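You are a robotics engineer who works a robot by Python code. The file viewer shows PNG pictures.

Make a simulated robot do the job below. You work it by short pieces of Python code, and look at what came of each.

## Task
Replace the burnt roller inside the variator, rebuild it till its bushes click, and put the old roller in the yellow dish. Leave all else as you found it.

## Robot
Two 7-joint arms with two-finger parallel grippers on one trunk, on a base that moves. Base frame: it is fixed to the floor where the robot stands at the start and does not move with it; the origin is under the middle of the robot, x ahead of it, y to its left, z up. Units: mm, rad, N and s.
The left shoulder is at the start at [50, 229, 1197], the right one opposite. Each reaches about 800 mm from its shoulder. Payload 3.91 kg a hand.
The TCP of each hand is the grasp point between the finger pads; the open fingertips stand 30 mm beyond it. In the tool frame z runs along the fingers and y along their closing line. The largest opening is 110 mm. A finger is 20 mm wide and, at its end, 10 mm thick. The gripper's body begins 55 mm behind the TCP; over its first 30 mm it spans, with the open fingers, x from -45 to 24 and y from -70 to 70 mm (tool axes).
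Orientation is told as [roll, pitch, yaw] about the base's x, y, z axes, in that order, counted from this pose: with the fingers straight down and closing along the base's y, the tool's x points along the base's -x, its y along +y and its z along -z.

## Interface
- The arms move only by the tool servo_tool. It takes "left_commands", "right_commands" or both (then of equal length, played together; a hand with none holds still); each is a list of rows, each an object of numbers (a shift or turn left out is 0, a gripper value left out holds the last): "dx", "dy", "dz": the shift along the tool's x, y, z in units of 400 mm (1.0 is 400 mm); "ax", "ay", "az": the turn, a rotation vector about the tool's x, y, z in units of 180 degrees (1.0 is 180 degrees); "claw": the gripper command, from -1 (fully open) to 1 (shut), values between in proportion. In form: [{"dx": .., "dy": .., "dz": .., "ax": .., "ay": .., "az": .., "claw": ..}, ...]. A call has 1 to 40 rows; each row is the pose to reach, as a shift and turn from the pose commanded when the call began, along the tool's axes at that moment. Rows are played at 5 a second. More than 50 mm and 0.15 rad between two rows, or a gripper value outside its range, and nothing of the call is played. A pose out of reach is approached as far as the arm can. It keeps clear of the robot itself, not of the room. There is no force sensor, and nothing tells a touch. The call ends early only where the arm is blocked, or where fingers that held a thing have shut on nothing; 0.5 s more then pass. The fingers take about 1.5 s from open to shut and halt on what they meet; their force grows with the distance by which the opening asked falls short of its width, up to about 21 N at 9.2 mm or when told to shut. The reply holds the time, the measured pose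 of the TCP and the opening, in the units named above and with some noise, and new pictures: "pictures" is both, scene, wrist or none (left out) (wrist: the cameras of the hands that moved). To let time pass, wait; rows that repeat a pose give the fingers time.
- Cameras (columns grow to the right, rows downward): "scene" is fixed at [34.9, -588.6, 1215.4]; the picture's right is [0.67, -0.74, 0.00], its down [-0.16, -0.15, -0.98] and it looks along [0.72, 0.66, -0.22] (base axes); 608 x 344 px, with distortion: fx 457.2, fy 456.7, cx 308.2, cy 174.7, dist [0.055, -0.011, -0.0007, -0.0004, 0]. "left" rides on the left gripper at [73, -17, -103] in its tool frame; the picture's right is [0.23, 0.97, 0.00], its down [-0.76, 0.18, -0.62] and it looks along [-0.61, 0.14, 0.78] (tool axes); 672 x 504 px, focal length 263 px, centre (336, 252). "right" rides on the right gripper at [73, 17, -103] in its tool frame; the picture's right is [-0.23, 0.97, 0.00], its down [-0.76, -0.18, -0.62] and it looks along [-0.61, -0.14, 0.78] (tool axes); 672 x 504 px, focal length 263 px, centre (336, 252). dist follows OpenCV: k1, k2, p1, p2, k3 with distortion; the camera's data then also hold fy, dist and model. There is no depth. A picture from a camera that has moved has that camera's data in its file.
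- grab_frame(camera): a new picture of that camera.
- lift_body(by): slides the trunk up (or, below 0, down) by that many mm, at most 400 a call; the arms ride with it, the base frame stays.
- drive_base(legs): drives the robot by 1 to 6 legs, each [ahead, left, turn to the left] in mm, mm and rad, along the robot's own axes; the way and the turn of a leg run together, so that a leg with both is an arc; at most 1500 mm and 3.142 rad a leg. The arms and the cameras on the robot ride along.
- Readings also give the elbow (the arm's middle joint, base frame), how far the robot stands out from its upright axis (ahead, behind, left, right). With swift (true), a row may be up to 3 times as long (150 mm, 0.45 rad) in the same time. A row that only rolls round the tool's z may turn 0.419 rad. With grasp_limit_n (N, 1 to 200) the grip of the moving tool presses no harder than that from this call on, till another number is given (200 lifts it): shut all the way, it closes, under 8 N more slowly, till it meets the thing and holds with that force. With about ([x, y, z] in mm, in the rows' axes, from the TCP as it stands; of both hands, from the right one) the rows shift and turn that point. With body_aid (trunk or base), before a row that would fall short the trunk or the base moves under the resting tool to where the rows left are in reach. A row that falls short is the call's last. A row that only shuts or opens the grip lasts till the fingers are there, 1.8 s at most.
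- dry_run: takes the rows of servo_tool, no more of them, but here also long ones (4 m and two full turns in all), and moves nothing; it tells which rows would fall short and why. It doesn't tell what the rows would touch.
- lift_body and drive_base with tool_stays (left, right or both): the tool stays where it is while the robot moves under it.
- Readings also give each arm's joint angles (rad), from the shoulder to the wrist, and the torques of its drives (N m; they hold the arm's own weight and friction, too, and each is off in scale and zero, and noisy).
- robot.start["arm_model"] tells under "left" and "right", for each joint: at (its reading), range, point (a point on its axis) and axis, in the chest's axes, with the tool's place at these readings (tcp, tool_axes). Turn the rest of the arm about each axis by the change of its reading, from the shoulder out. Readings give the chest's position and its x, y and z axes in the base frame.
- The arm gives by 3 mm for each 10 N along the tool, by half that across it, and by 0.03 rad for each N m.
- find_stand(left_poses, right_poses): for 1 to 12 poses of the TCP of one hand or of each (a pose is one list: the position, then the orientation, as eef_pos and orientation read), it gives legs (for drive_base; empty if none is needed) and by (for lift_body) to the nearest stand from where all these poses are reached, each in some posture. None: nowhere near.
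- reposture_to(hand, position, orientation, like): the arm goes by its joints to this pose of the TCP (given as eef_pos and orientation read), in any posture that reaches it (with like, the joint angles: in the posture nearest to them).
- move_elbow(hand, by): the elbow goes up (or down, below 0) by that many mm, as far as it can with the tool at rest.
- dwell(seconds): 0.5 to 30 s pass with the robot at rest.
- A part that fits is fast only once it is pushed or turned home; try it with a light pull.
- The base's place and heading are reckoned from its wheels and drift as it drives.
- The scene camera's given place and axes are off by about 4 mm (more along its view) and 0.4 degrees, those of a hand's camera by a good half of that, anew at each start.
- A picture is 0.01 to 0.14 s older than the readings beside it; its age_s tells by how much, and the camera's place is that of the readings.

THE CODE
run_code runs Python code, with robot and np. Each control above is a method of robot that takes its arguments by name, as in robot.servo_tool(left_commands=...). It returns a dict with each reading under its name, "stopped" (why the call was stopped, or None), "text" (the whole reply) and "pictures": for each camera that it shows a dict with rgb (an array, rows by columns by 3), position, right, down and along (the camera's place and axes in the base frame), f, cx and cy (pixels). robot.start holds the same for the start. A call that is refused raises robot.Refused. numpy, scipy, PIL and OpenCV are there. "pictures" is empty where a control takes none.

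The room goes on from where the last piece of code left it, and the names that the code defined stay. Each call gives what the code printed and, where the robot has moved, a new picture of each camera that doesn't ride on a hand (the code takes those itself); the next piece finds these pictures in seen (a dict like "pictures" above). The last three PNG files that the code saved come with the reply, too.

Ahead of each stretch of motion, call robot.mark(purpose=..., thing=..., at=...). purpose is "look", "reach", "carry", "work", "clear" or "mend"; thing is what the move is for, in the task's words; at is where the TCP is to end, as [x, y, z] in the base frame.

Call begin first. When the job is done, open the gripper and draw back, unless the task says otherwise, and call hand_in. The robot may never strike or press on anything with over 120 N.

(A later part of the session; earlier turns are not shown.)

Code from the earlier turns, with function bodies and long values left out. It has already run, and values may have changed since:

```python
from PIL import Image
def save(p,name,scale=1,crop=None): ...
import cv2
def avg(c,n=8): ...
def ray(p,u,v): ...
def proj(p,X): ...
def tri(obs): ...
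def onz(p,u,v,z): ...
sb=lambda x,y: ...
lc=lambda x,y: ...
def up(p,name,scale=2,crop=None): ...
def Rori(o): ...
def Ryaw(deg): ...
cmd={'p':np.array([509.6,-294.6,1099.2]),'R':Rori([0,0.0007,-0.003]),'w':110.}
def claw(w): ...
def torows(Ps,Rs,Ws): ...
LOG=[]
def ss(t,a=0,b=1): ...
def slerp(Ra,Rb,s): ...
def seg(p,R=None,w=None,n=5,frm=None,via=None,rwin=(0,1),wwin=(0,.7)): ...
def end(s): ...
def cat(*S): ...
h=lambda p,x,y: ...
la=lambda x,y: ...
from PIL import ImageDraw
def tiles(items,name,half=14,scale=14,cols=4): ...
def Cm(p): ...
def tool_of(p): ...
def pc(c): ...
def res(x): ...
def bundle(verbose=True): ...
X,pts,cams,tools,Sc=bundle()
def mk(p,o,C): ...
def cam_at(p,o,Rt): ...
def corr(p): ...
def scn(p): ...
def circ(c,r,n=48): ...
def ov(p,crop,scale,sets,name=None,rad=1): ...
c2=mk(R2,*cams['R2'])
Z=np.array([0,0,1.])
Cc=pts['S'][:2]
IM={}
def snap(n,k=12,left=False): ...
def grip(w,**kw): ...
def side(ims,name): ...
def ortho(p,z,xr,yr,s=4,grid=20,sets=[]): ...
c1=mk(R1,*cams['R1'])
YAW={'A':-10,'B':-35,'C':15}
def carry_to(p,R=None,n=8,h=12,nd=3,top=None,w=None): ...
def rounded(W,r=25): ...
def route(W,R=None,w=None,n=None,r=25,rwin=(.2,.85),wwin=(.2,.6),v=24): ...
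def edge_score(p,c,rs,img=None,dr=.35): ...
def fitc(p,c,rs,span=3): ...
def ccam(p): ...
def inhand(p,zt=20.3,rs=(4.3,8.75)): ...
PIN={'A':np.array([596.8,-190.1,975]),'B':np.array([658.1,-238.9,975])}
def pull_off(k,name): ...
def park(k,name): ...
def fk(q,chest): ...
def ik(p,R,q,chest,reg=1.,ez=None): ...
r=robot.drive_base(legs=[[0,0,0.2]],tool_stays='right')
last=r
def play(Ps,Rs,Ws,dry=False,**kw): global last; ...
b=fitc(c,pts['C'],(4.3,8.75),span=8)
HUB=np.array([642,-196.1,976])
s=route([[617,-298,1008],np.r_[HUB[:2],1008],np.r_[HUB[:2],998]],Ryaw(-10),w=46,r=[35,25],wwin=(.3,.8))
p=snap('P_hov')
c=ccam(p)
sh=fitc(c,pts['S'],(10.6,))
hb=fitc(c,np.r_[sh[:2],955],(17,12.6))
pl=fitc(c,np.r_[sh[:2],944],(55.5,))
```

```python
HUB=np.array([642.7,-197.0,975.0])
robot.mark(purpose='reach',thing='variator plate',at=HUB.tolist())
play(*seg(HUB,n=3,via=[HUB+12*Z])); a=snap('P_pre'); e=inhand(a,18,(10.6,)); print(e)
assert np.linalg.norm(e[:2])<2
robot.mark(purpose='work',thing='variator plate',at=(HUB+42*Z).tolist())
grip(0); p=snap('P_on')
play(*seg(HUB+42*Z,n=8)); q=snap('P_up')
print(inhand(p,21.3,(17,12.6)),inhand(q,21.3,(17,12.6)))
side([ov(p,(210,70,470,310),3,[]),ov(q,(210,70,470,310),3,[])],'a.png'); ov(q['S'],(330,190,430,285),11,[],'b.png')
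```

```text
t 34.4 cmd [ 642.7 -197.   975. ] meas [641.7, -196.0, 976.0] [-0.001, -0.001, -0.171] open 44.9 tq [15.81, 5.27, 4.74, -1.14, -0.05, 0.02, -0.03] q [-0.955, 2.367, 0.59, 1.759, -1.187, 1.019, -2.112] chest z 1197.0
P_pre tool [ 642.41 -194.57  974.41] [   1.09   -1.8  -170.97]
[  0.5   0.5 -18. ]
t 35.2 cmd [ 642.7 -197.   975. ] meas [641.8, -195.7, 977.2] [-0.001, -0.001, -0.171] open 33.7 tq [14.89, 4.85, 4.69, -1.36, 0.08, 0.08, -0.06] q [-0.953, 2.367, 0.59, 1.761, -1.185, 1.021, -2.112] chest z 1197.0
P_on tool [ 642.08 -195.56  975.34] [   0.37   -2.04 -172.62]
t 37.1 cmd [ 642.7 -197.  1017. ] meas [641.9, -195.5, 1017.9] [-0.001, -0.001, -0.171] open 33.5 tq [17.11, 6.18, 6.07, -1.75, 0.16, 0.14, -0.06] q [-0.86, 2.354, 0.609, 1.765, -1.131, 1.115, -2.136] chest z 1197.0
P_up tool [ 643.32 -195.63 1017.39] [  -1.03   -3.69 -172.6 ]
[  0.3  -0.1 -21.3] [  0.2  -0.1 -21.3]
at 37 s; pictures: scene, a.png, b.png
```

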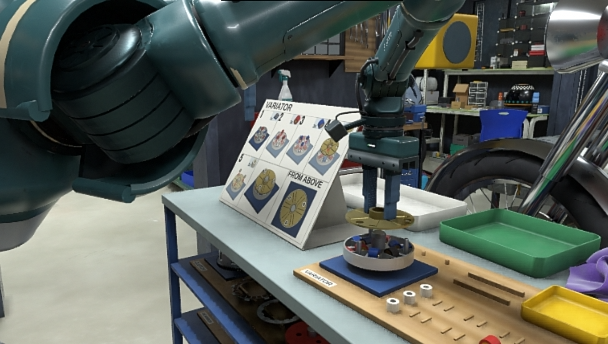

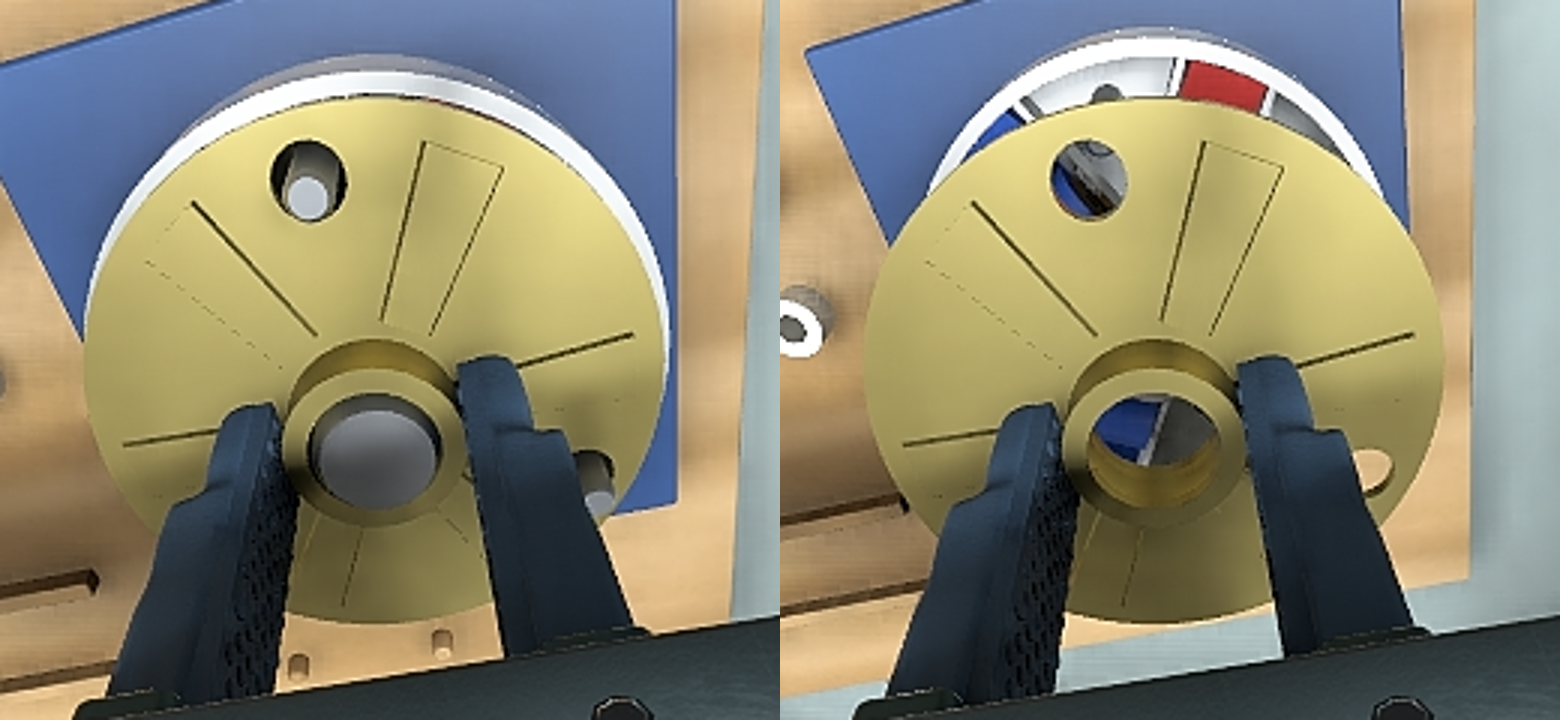

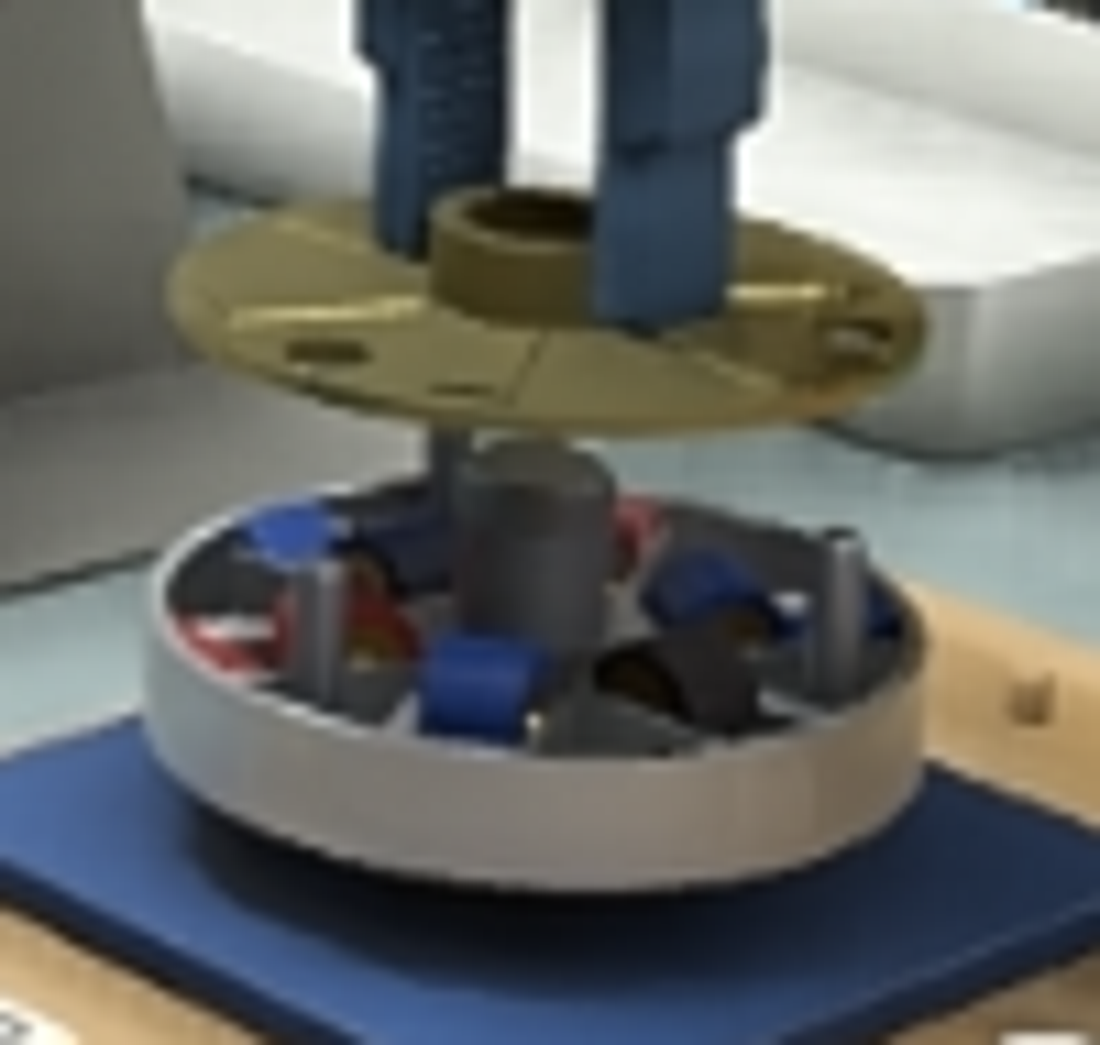

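```python
ims=[ortho(c_,900.5,(650,750),(-440,-290),4.5,grid=10) for c_ in (corr(IM['turn']),corr(IM['B_up']),c1,scn(IM['P_up']['S']))]
side(ims[:2],'a.png'); side(ims[2:],'b.png')
c=ccam(IM['P_on']); 
side([ov(c,(290,105,340,155),12,[circ([598.4,-189.6,944],5.75),circ([598.4,-189.6,941],5.75)]),ov(IM['P_up'],(380,205,430,255),12,[])],'c.png')
```

```text
at 37 s; pictures: a.png, b.png, c.png
```

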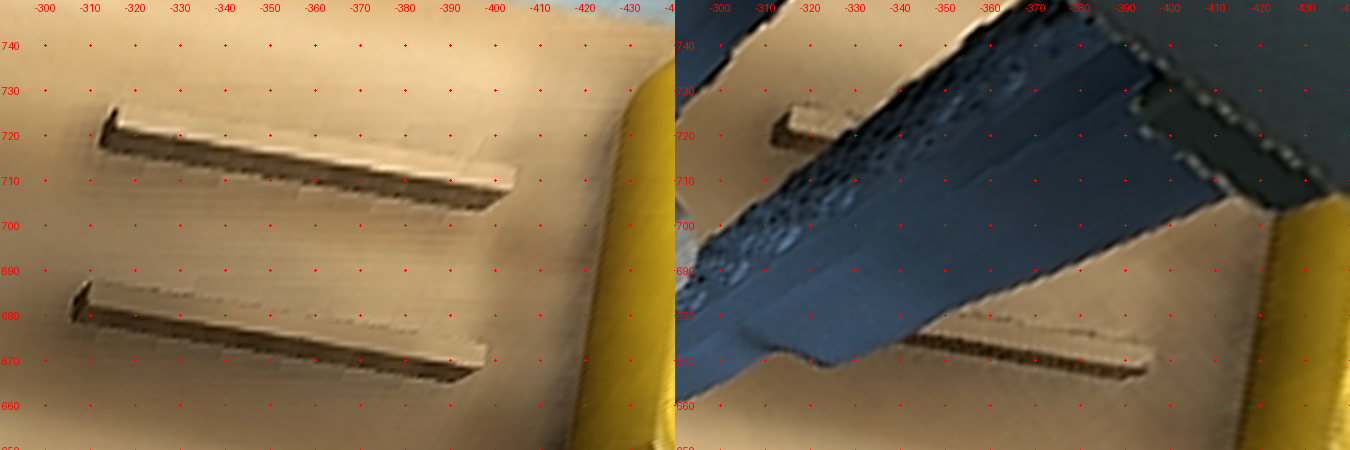

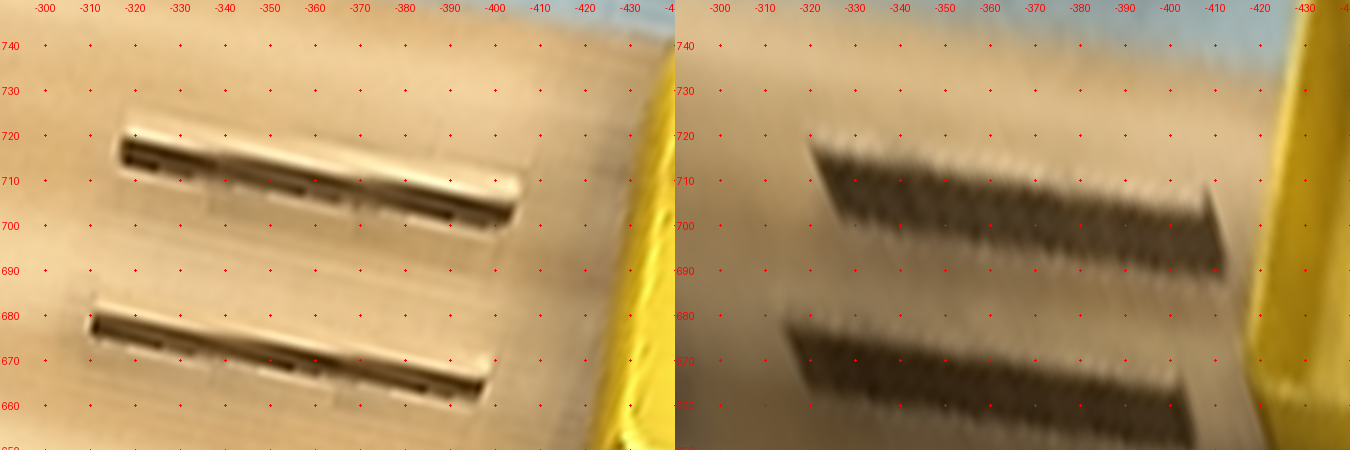

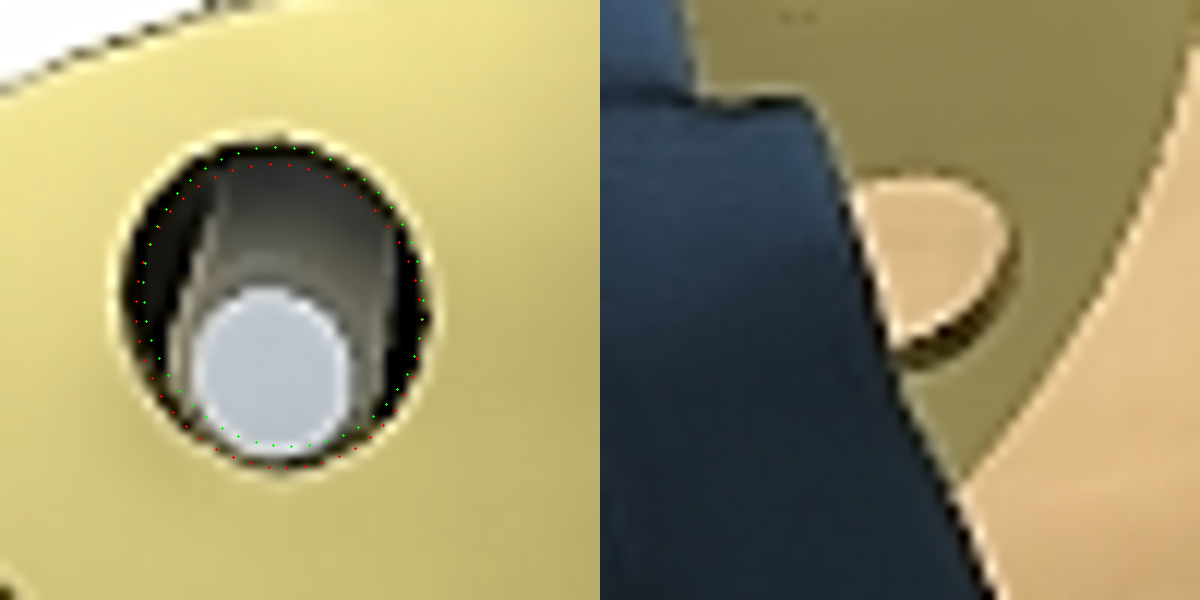

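```python
RAIL=np.array([698,-357.5,934.6])
robot.mark(purpose='carry',thing='variator plate',at=RAIL.tolist())
a=route([np.r_[RAIL[:2],1017],RAIL+8*Z],r=45,v=22)
play(*cat(a,([RAIL+4*Z,RAIL+1.3*Z,RAIL],[a[1][-1]]*3,[0]*3))); p=snap('P_down')
print(inhand(p,21.3,(17,12.6)))
side([ov(IM['P_up'],(210,70,470,310),3,[]),ov(p,(210,70,470,310),3,[])],'a.png'); ov(p['S'],(330,205,550,330),6,[],'b.png'); save(p,'c.png',2)
```

```text
t 40.6 cmd [ 698.  -357.5  934.6] meas [698.2, -356.4, 936.7] [-0.001, -0.001, -0.171] open 33.5 tq [17.03, 6.2, 4.86, -1.71, -0.07, 0.14, -0.02] q [-1.072, 2.187, 0.504, 1.363, -1.1, 1.033, -2.649] chest z 1197.1
P_down tool [ 698.89 -355.86  935.57] [   0.92   -2.5  -170.48]
[  0.3  -0.1 -21.3]
at 41 s; pictures: scene, a.png, b.png, c.png
```

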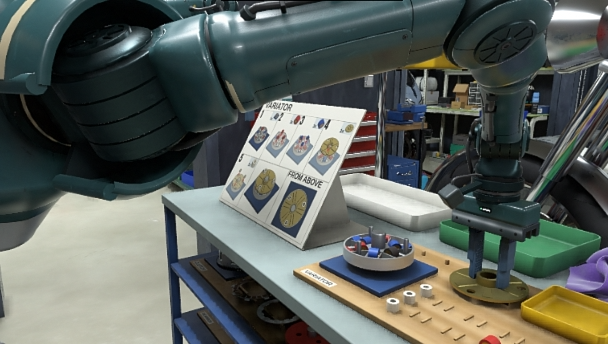

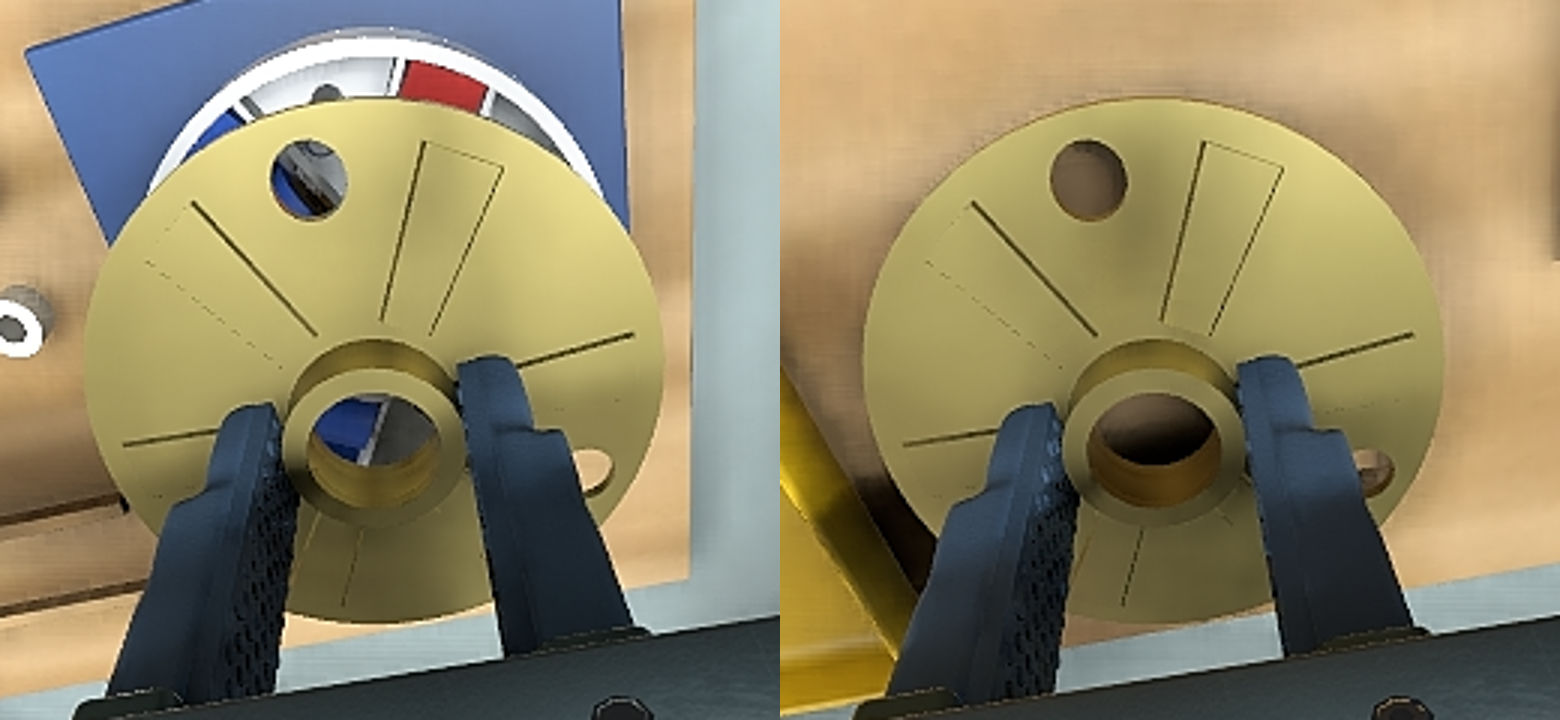

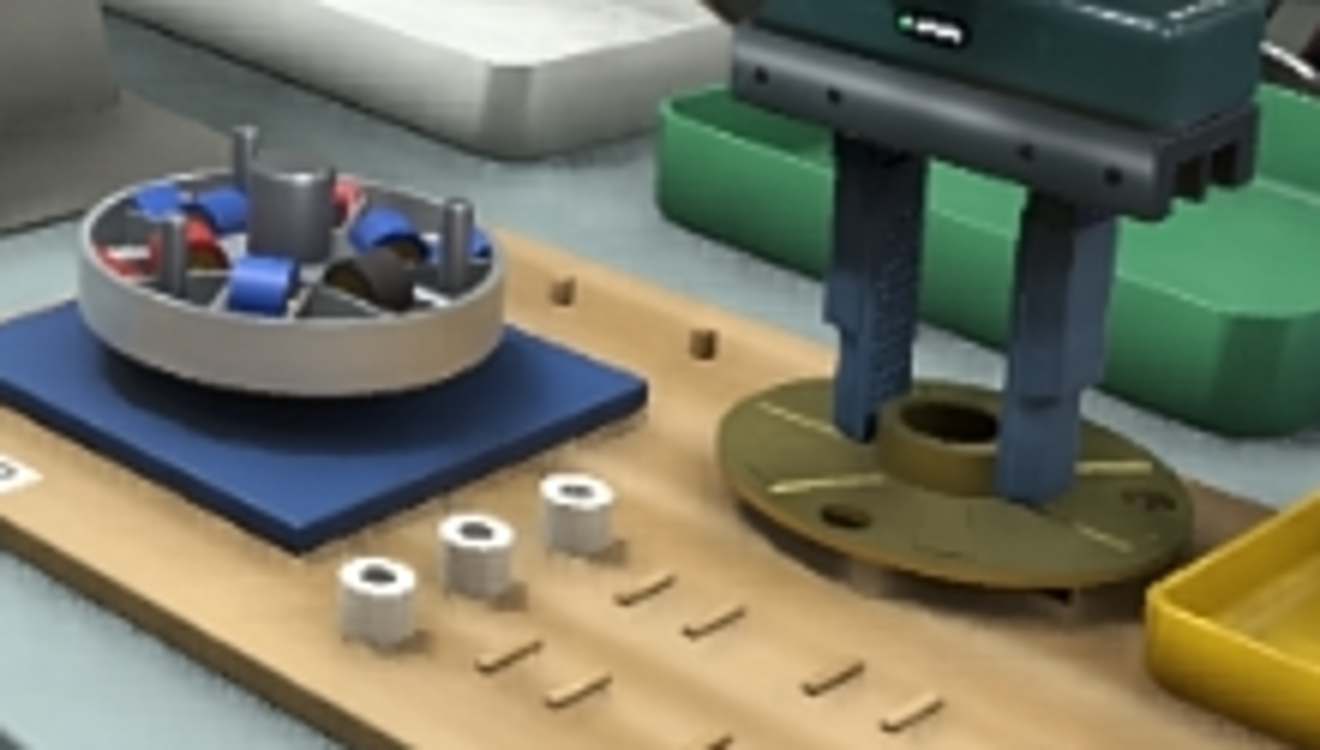

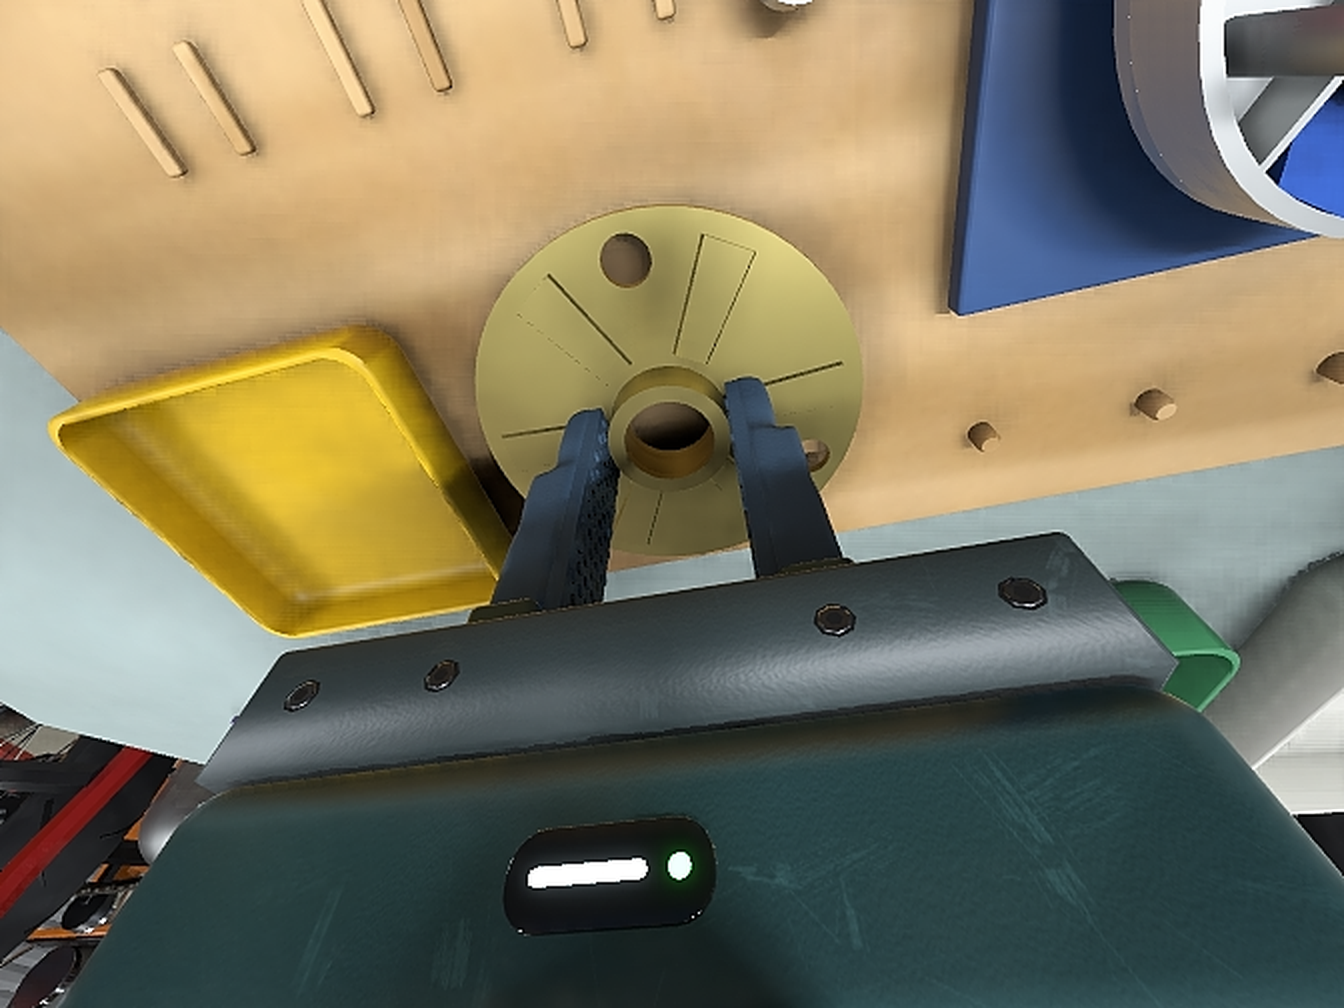

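```python
robot.mark(purpose='clear',thing='variator plate',at=(RAIL+40*Z).tolist())
grip(45); p=snap('P_rel'); print(inhand(p,21.3,(17,12.6)))
side([ov(IM['P_down'],(210,70,470,310),3,[]),ov(p,(210,70,470,310),3,[])],'a.png')
TH0=X[24]; print(np.degrees(TH0))
def frame(k):
    a=TH0+np.radians(90+60*k); return np.array([np.cos(a),np.sin(a),0]),np.array([-np.sin(a),np.cos(a),0])
def roller(c,er,et,R=10,W=15):
    a=np.linspace(0,2*np.pi,40,endpoint=False); ring=R*(np.outer(np.cos(a),er)+np.outer(np.sin(a),Z))
    return np.r_[c+ring+et*W/2,c+ring-et*W/2]
Sx=scn(avg('scene',20))
ov(Sx,(338,220,420,275),15,[roller(np.r_[Cc,931]+31*frame(k)[0],*frame(k)) for k in range(6)],'b.png')
er,et=frame(0); SP=np.array([539.3,-422.8,902.5])
side([ov(c1,(220,165,260,205),12,[roller(SP,er,et)]),ov(c2,(60,175,110,225),10,[roller(SP,er,et)]),ov(corr(IM['A_rel']),(0,200,130,330),4,[roller(SP,er,et)])],'c.png')
```

```text
t 41.1 cmd [ 698.  -357.5  934.6] meas [698.1, -356.4, 936.9] [-0.001, -0.001, -0.171] open 44.6 tq [15.83, 6.47, 4.48, -1.52, 0.03, 0.09, -0.04] q [-1.072, 2.187, 0.504, 1.361, -1.1, 1.035, -2.649] chest z 1197.2
P_rel tool [ 698.8  -355.9   935.78] [   0.74   -2.66 -170.66]
[ -0.9   0.1 -21.3]
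170.48492138003044
at 41 s; pictures: scene, a.png, b.png, c.png
```

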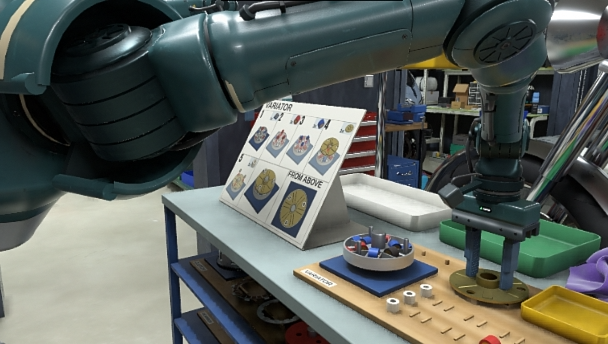

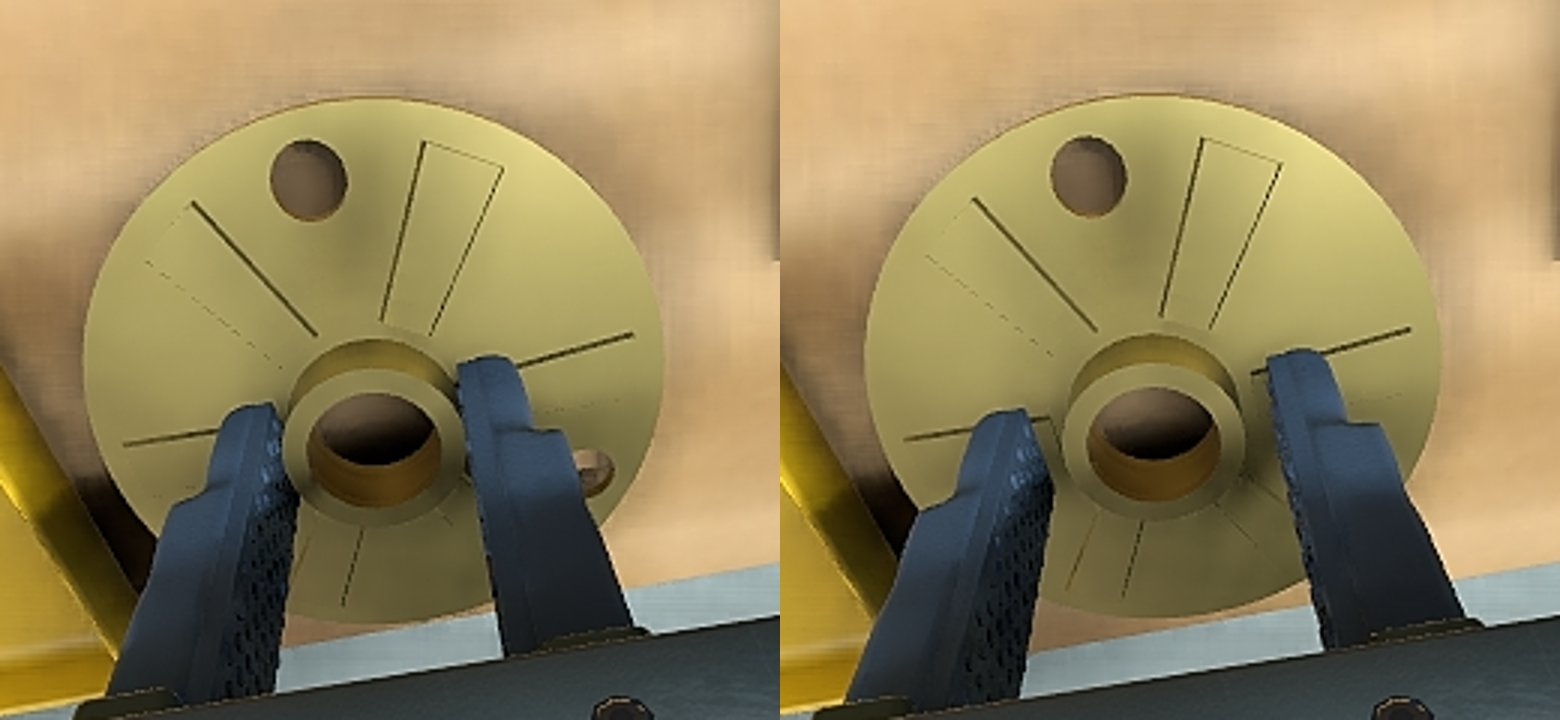

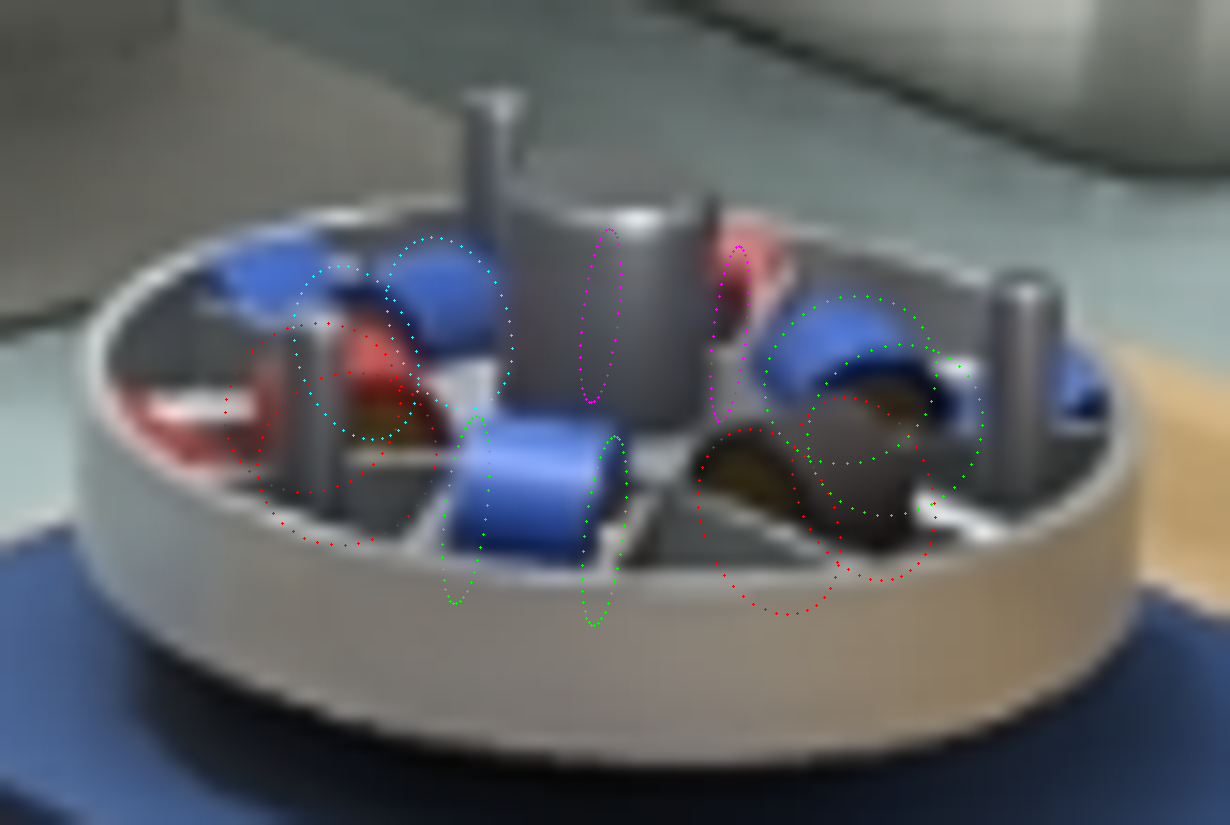

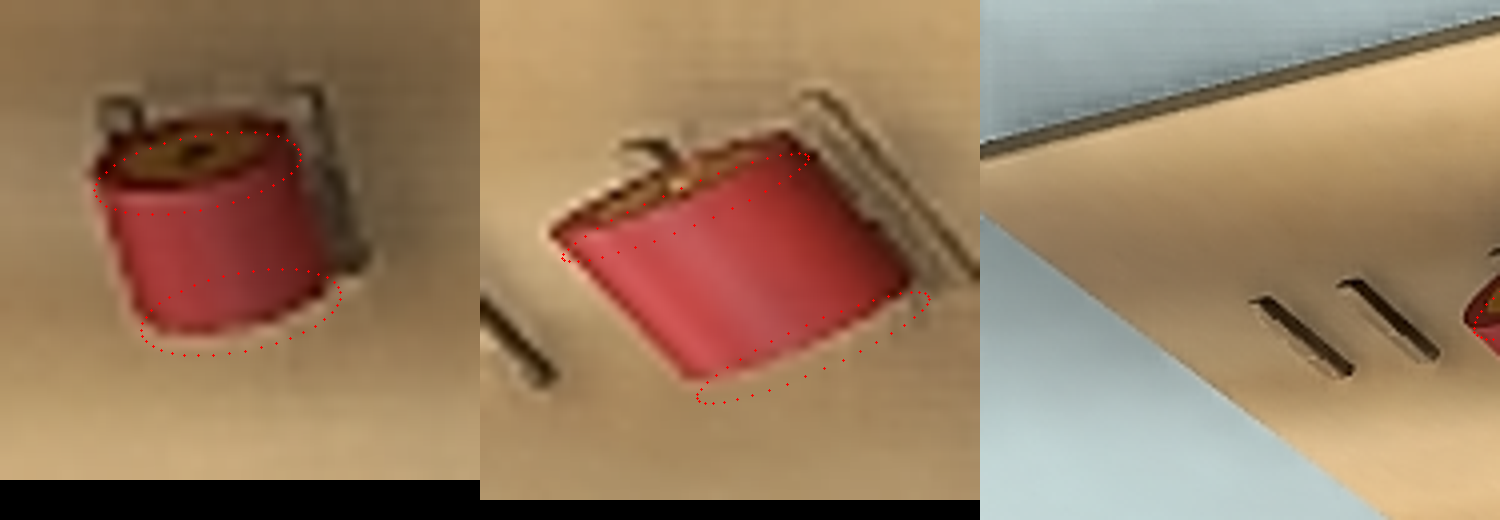

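```python
def trap(n,a=2):
    v=np.minimum(np.minimum(np.arange(1,n+1),np.arange(n,0,-1))/a,1); return np.cumsum(v)/v.sum()
C0=np.array([642.9,-196.8,0]); er,et=frame(0); YR=np.degrees(TH0)-270
G=C0+31.5*er
s=route([np.r_[RAIL[:2],1008],np.r_[G[:2],1008]],Ryaw(YR),w=20,n=12,r=45,wwin=(.3,.85))
s=(s[0],[slerp(cmd['R'],Ryaw(YR),u) for u in trap(12)],s[2])
robot.mark(purpose='reach',thing='burnt roller',at=[G[0],G[1],963])
play(*s); p=snap('O_hov',20); c=ccam(p)
sh=fitc(c,np.r_[C0[:2],958.3],(10.6,)); print(sh)
ov(c,(230,20,450,250),5,[],'a.png'); ov(c,(230,20,450,250),5,[roller(np.r_[sh[:2],931]+30*frame(k)[0],*frame(k)) for k in range(6)],'b.png')
```

```text
t 44.0 cmd [ 637.69 -227.87 1008.  ] meas [636.9, -226.6, 1009.1] [0.003, -0.002, -1.735] open 20.4 tq [15.02, 6.76, 4.35, -1.72, 0.12, 0.04, -0.02] q [-0.766, 2.36, 0.426, 1.789, -1.073, 1.023, -0.667] chest z 1198.1
O_hov tool [ 636.99 -227.92 1009.46] [    0.37    -0.93 -1734.37]
[ 642.6 -196.4  958.3]
at 44 s; pictures: scene, a.png, b.png
```

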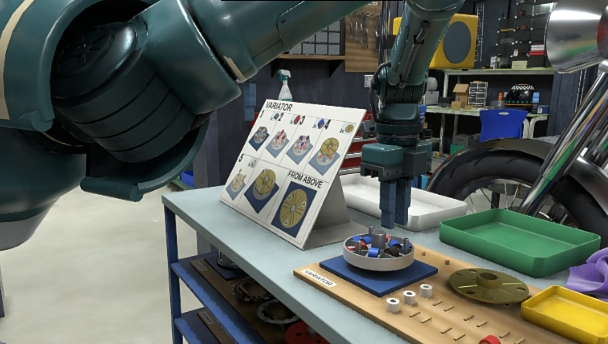

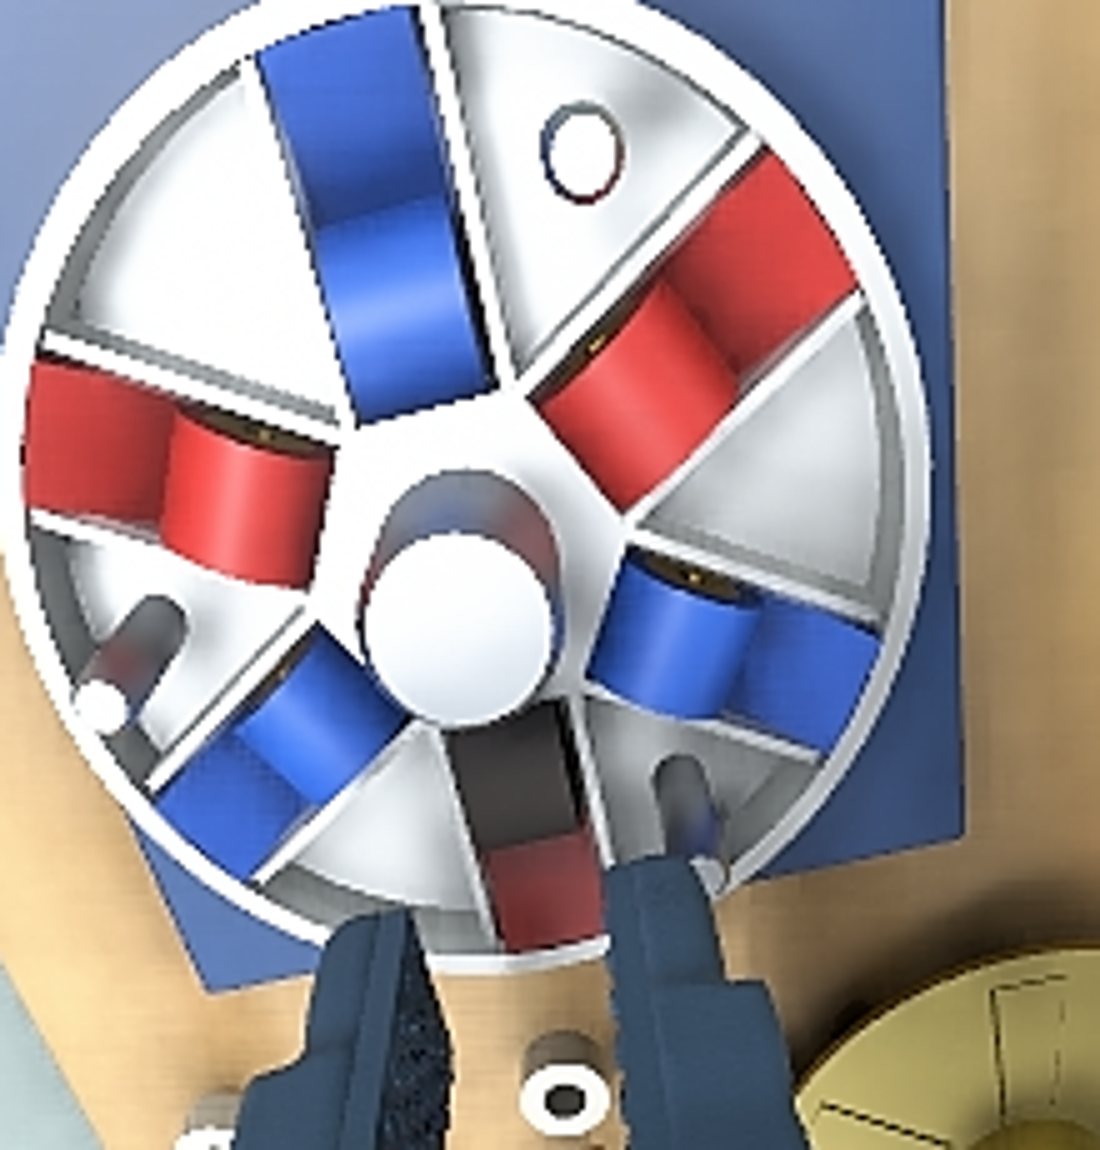

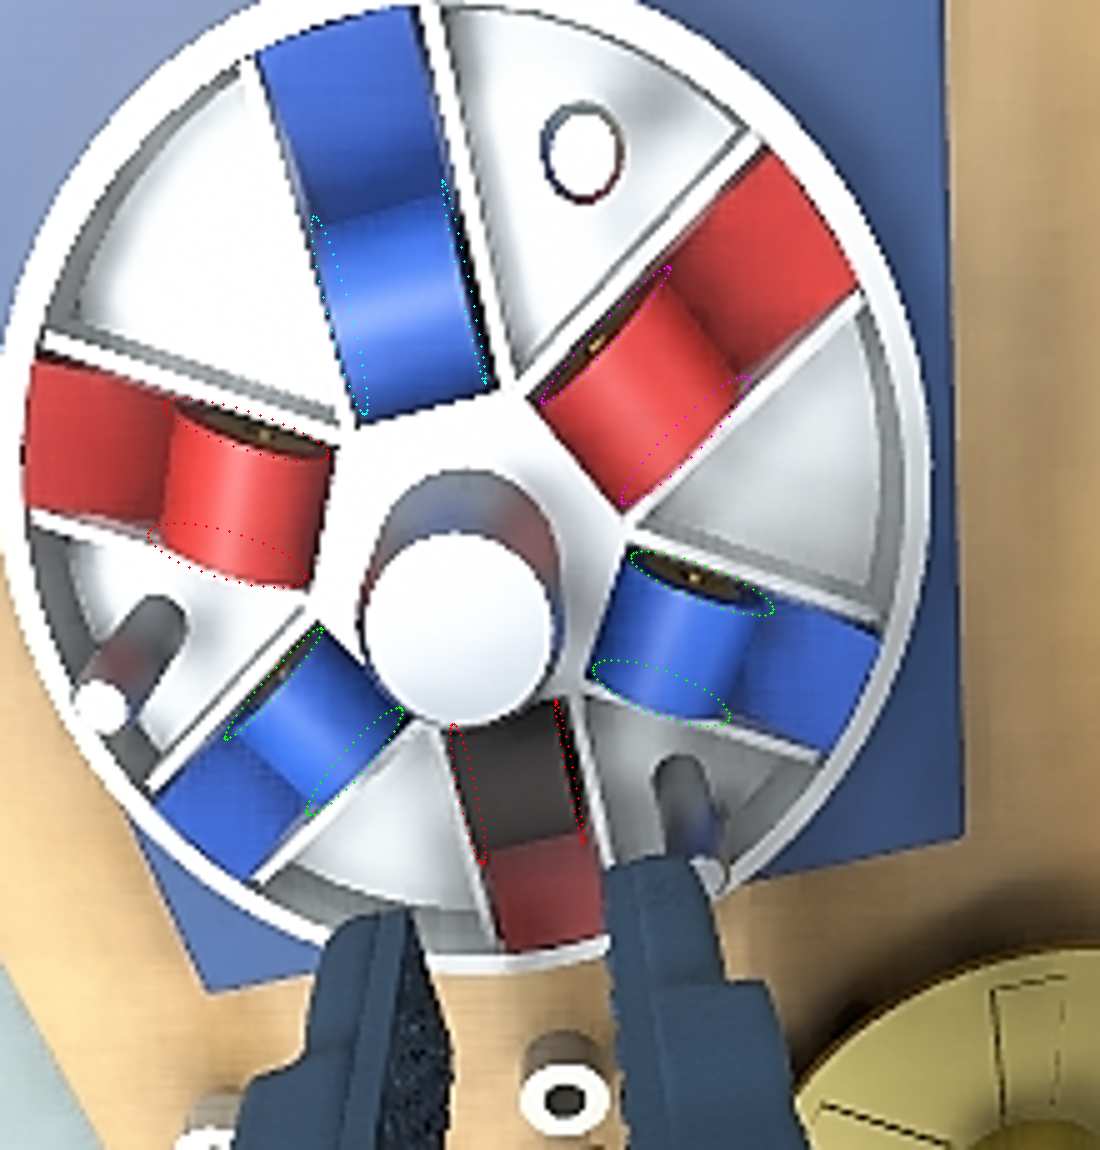

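```python
def onplane(p,u,v,q,n): o,d=ray(p,u,v); return o+d*((np.array(q)-o)@n)/(d@n)
Cs=np.r_[Cc,0]
for x,y,t in [(665,487,-9.5),(740,522,-9.5),(820,555,-9.5),(925,503,9.5),(990,530,9.5)]:
    q=onplane(Sx,338+x/15-.5,220+y/15-.5,Cs+t*et,et); print('wall',(q-Cs)@er,q[2])
e4,t4=frame(4)
for x,y,t in [(160,405,-9.5),(250,407,-9.5),(355,458,9.5),(440,458,9.5)]:
    q=onplane(Sx,338+x/15-.5,220+y/15-.5,Cs+t*t4,t4); print('wall4',(q-Cs)@e4,q[2])
Ch=np.r_[sh[:2],0]
def walls(C,z):
    out=[]
    for k in range(6):
        a,b=frame(k)
        for t in (-10.5,-8.5,8.5,10.5): out+= [C+a*r+b*t+z*Z for r in np.arange(20,55,2.)]
    return np.array(out)
pins=[Ch+45*np.array([np.cos(TH0+i*2*np.pi/3),np.sin(TH0+i*2*np.pi/3),0]) for i in range(3)]
ov(c,(280,110,420,225),10,[walls(Ch,931),np.r_[circ(pins[1]+954*Z,3,20),circ(pins[1]+952*Z,4,20),circ(pins[1]+921*Z,4,20)]],'a.png')
ov(c,(290,10,400,110),10,[walls(Ch,931),np.r_[circ(pins[0]+954*Z,3,20),circ(pins[0]+952*Z,4,20)]],'b.png')
# finger side view rectified on the plane x_tool=10
def fingview(p,s=12):
    ct=cam_at(p,np.zeros(3),np.eye(3)); ys=np.arange(-45,45,1/s); zs=np.arange(-10,36,1/s)
    Y,Zz=np.meshgrid(ys,zs); uv=proj(ct,np.stack([np.full(Y.size,9.9),Y.ravel(),Zz.ravel()],1)).reshape(len(zs),len(ys),2).astype(np.float32)
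    im=Image.fromarray(cv2.remap(p['rgb'],uv[...,0],uv[...,1],cv2.INTER_CUBIC)); d=ImageDraw.Draw(im)
    for y in range(-45,45,5):
        d.text(((y+45)*s,0),str(y),fill='red')
        for z in range(-10,36,5): a=(y+45)*s;b=(z+10)*s; d.ellipse([a-1,b-1,a+1,b+1],fill='red'); d.text((0,b),str(z),fill='red')
    return im
a=fingview(IM['P_hov']); b=fingview(IM['O_hov']); o_=Image.new('RGB',(a.width,a.height*2)); o_.paste(a,(0,0)); o_.paste(b,(0,a.height)); o_.save('c.png')
```

```text
wall 18.02560772880735 931.2571236340907
wall 28.782412161780922 930.7887438542505
wall 39.96599742100259 930.7809765854697
wall 37.89629849578701 931.1291743480557
wall 46.810188989828184 931.0022819087542
wall4 47.93582986186461 931.4998381739484
wall4 37.661565977290465 930.7029925934758
wall4 30.696144080683887 931.9342179934873
wall4 21.16898678586266 931.4080204396863
at 44 s; pictures: a.png, b.png, c.png
```

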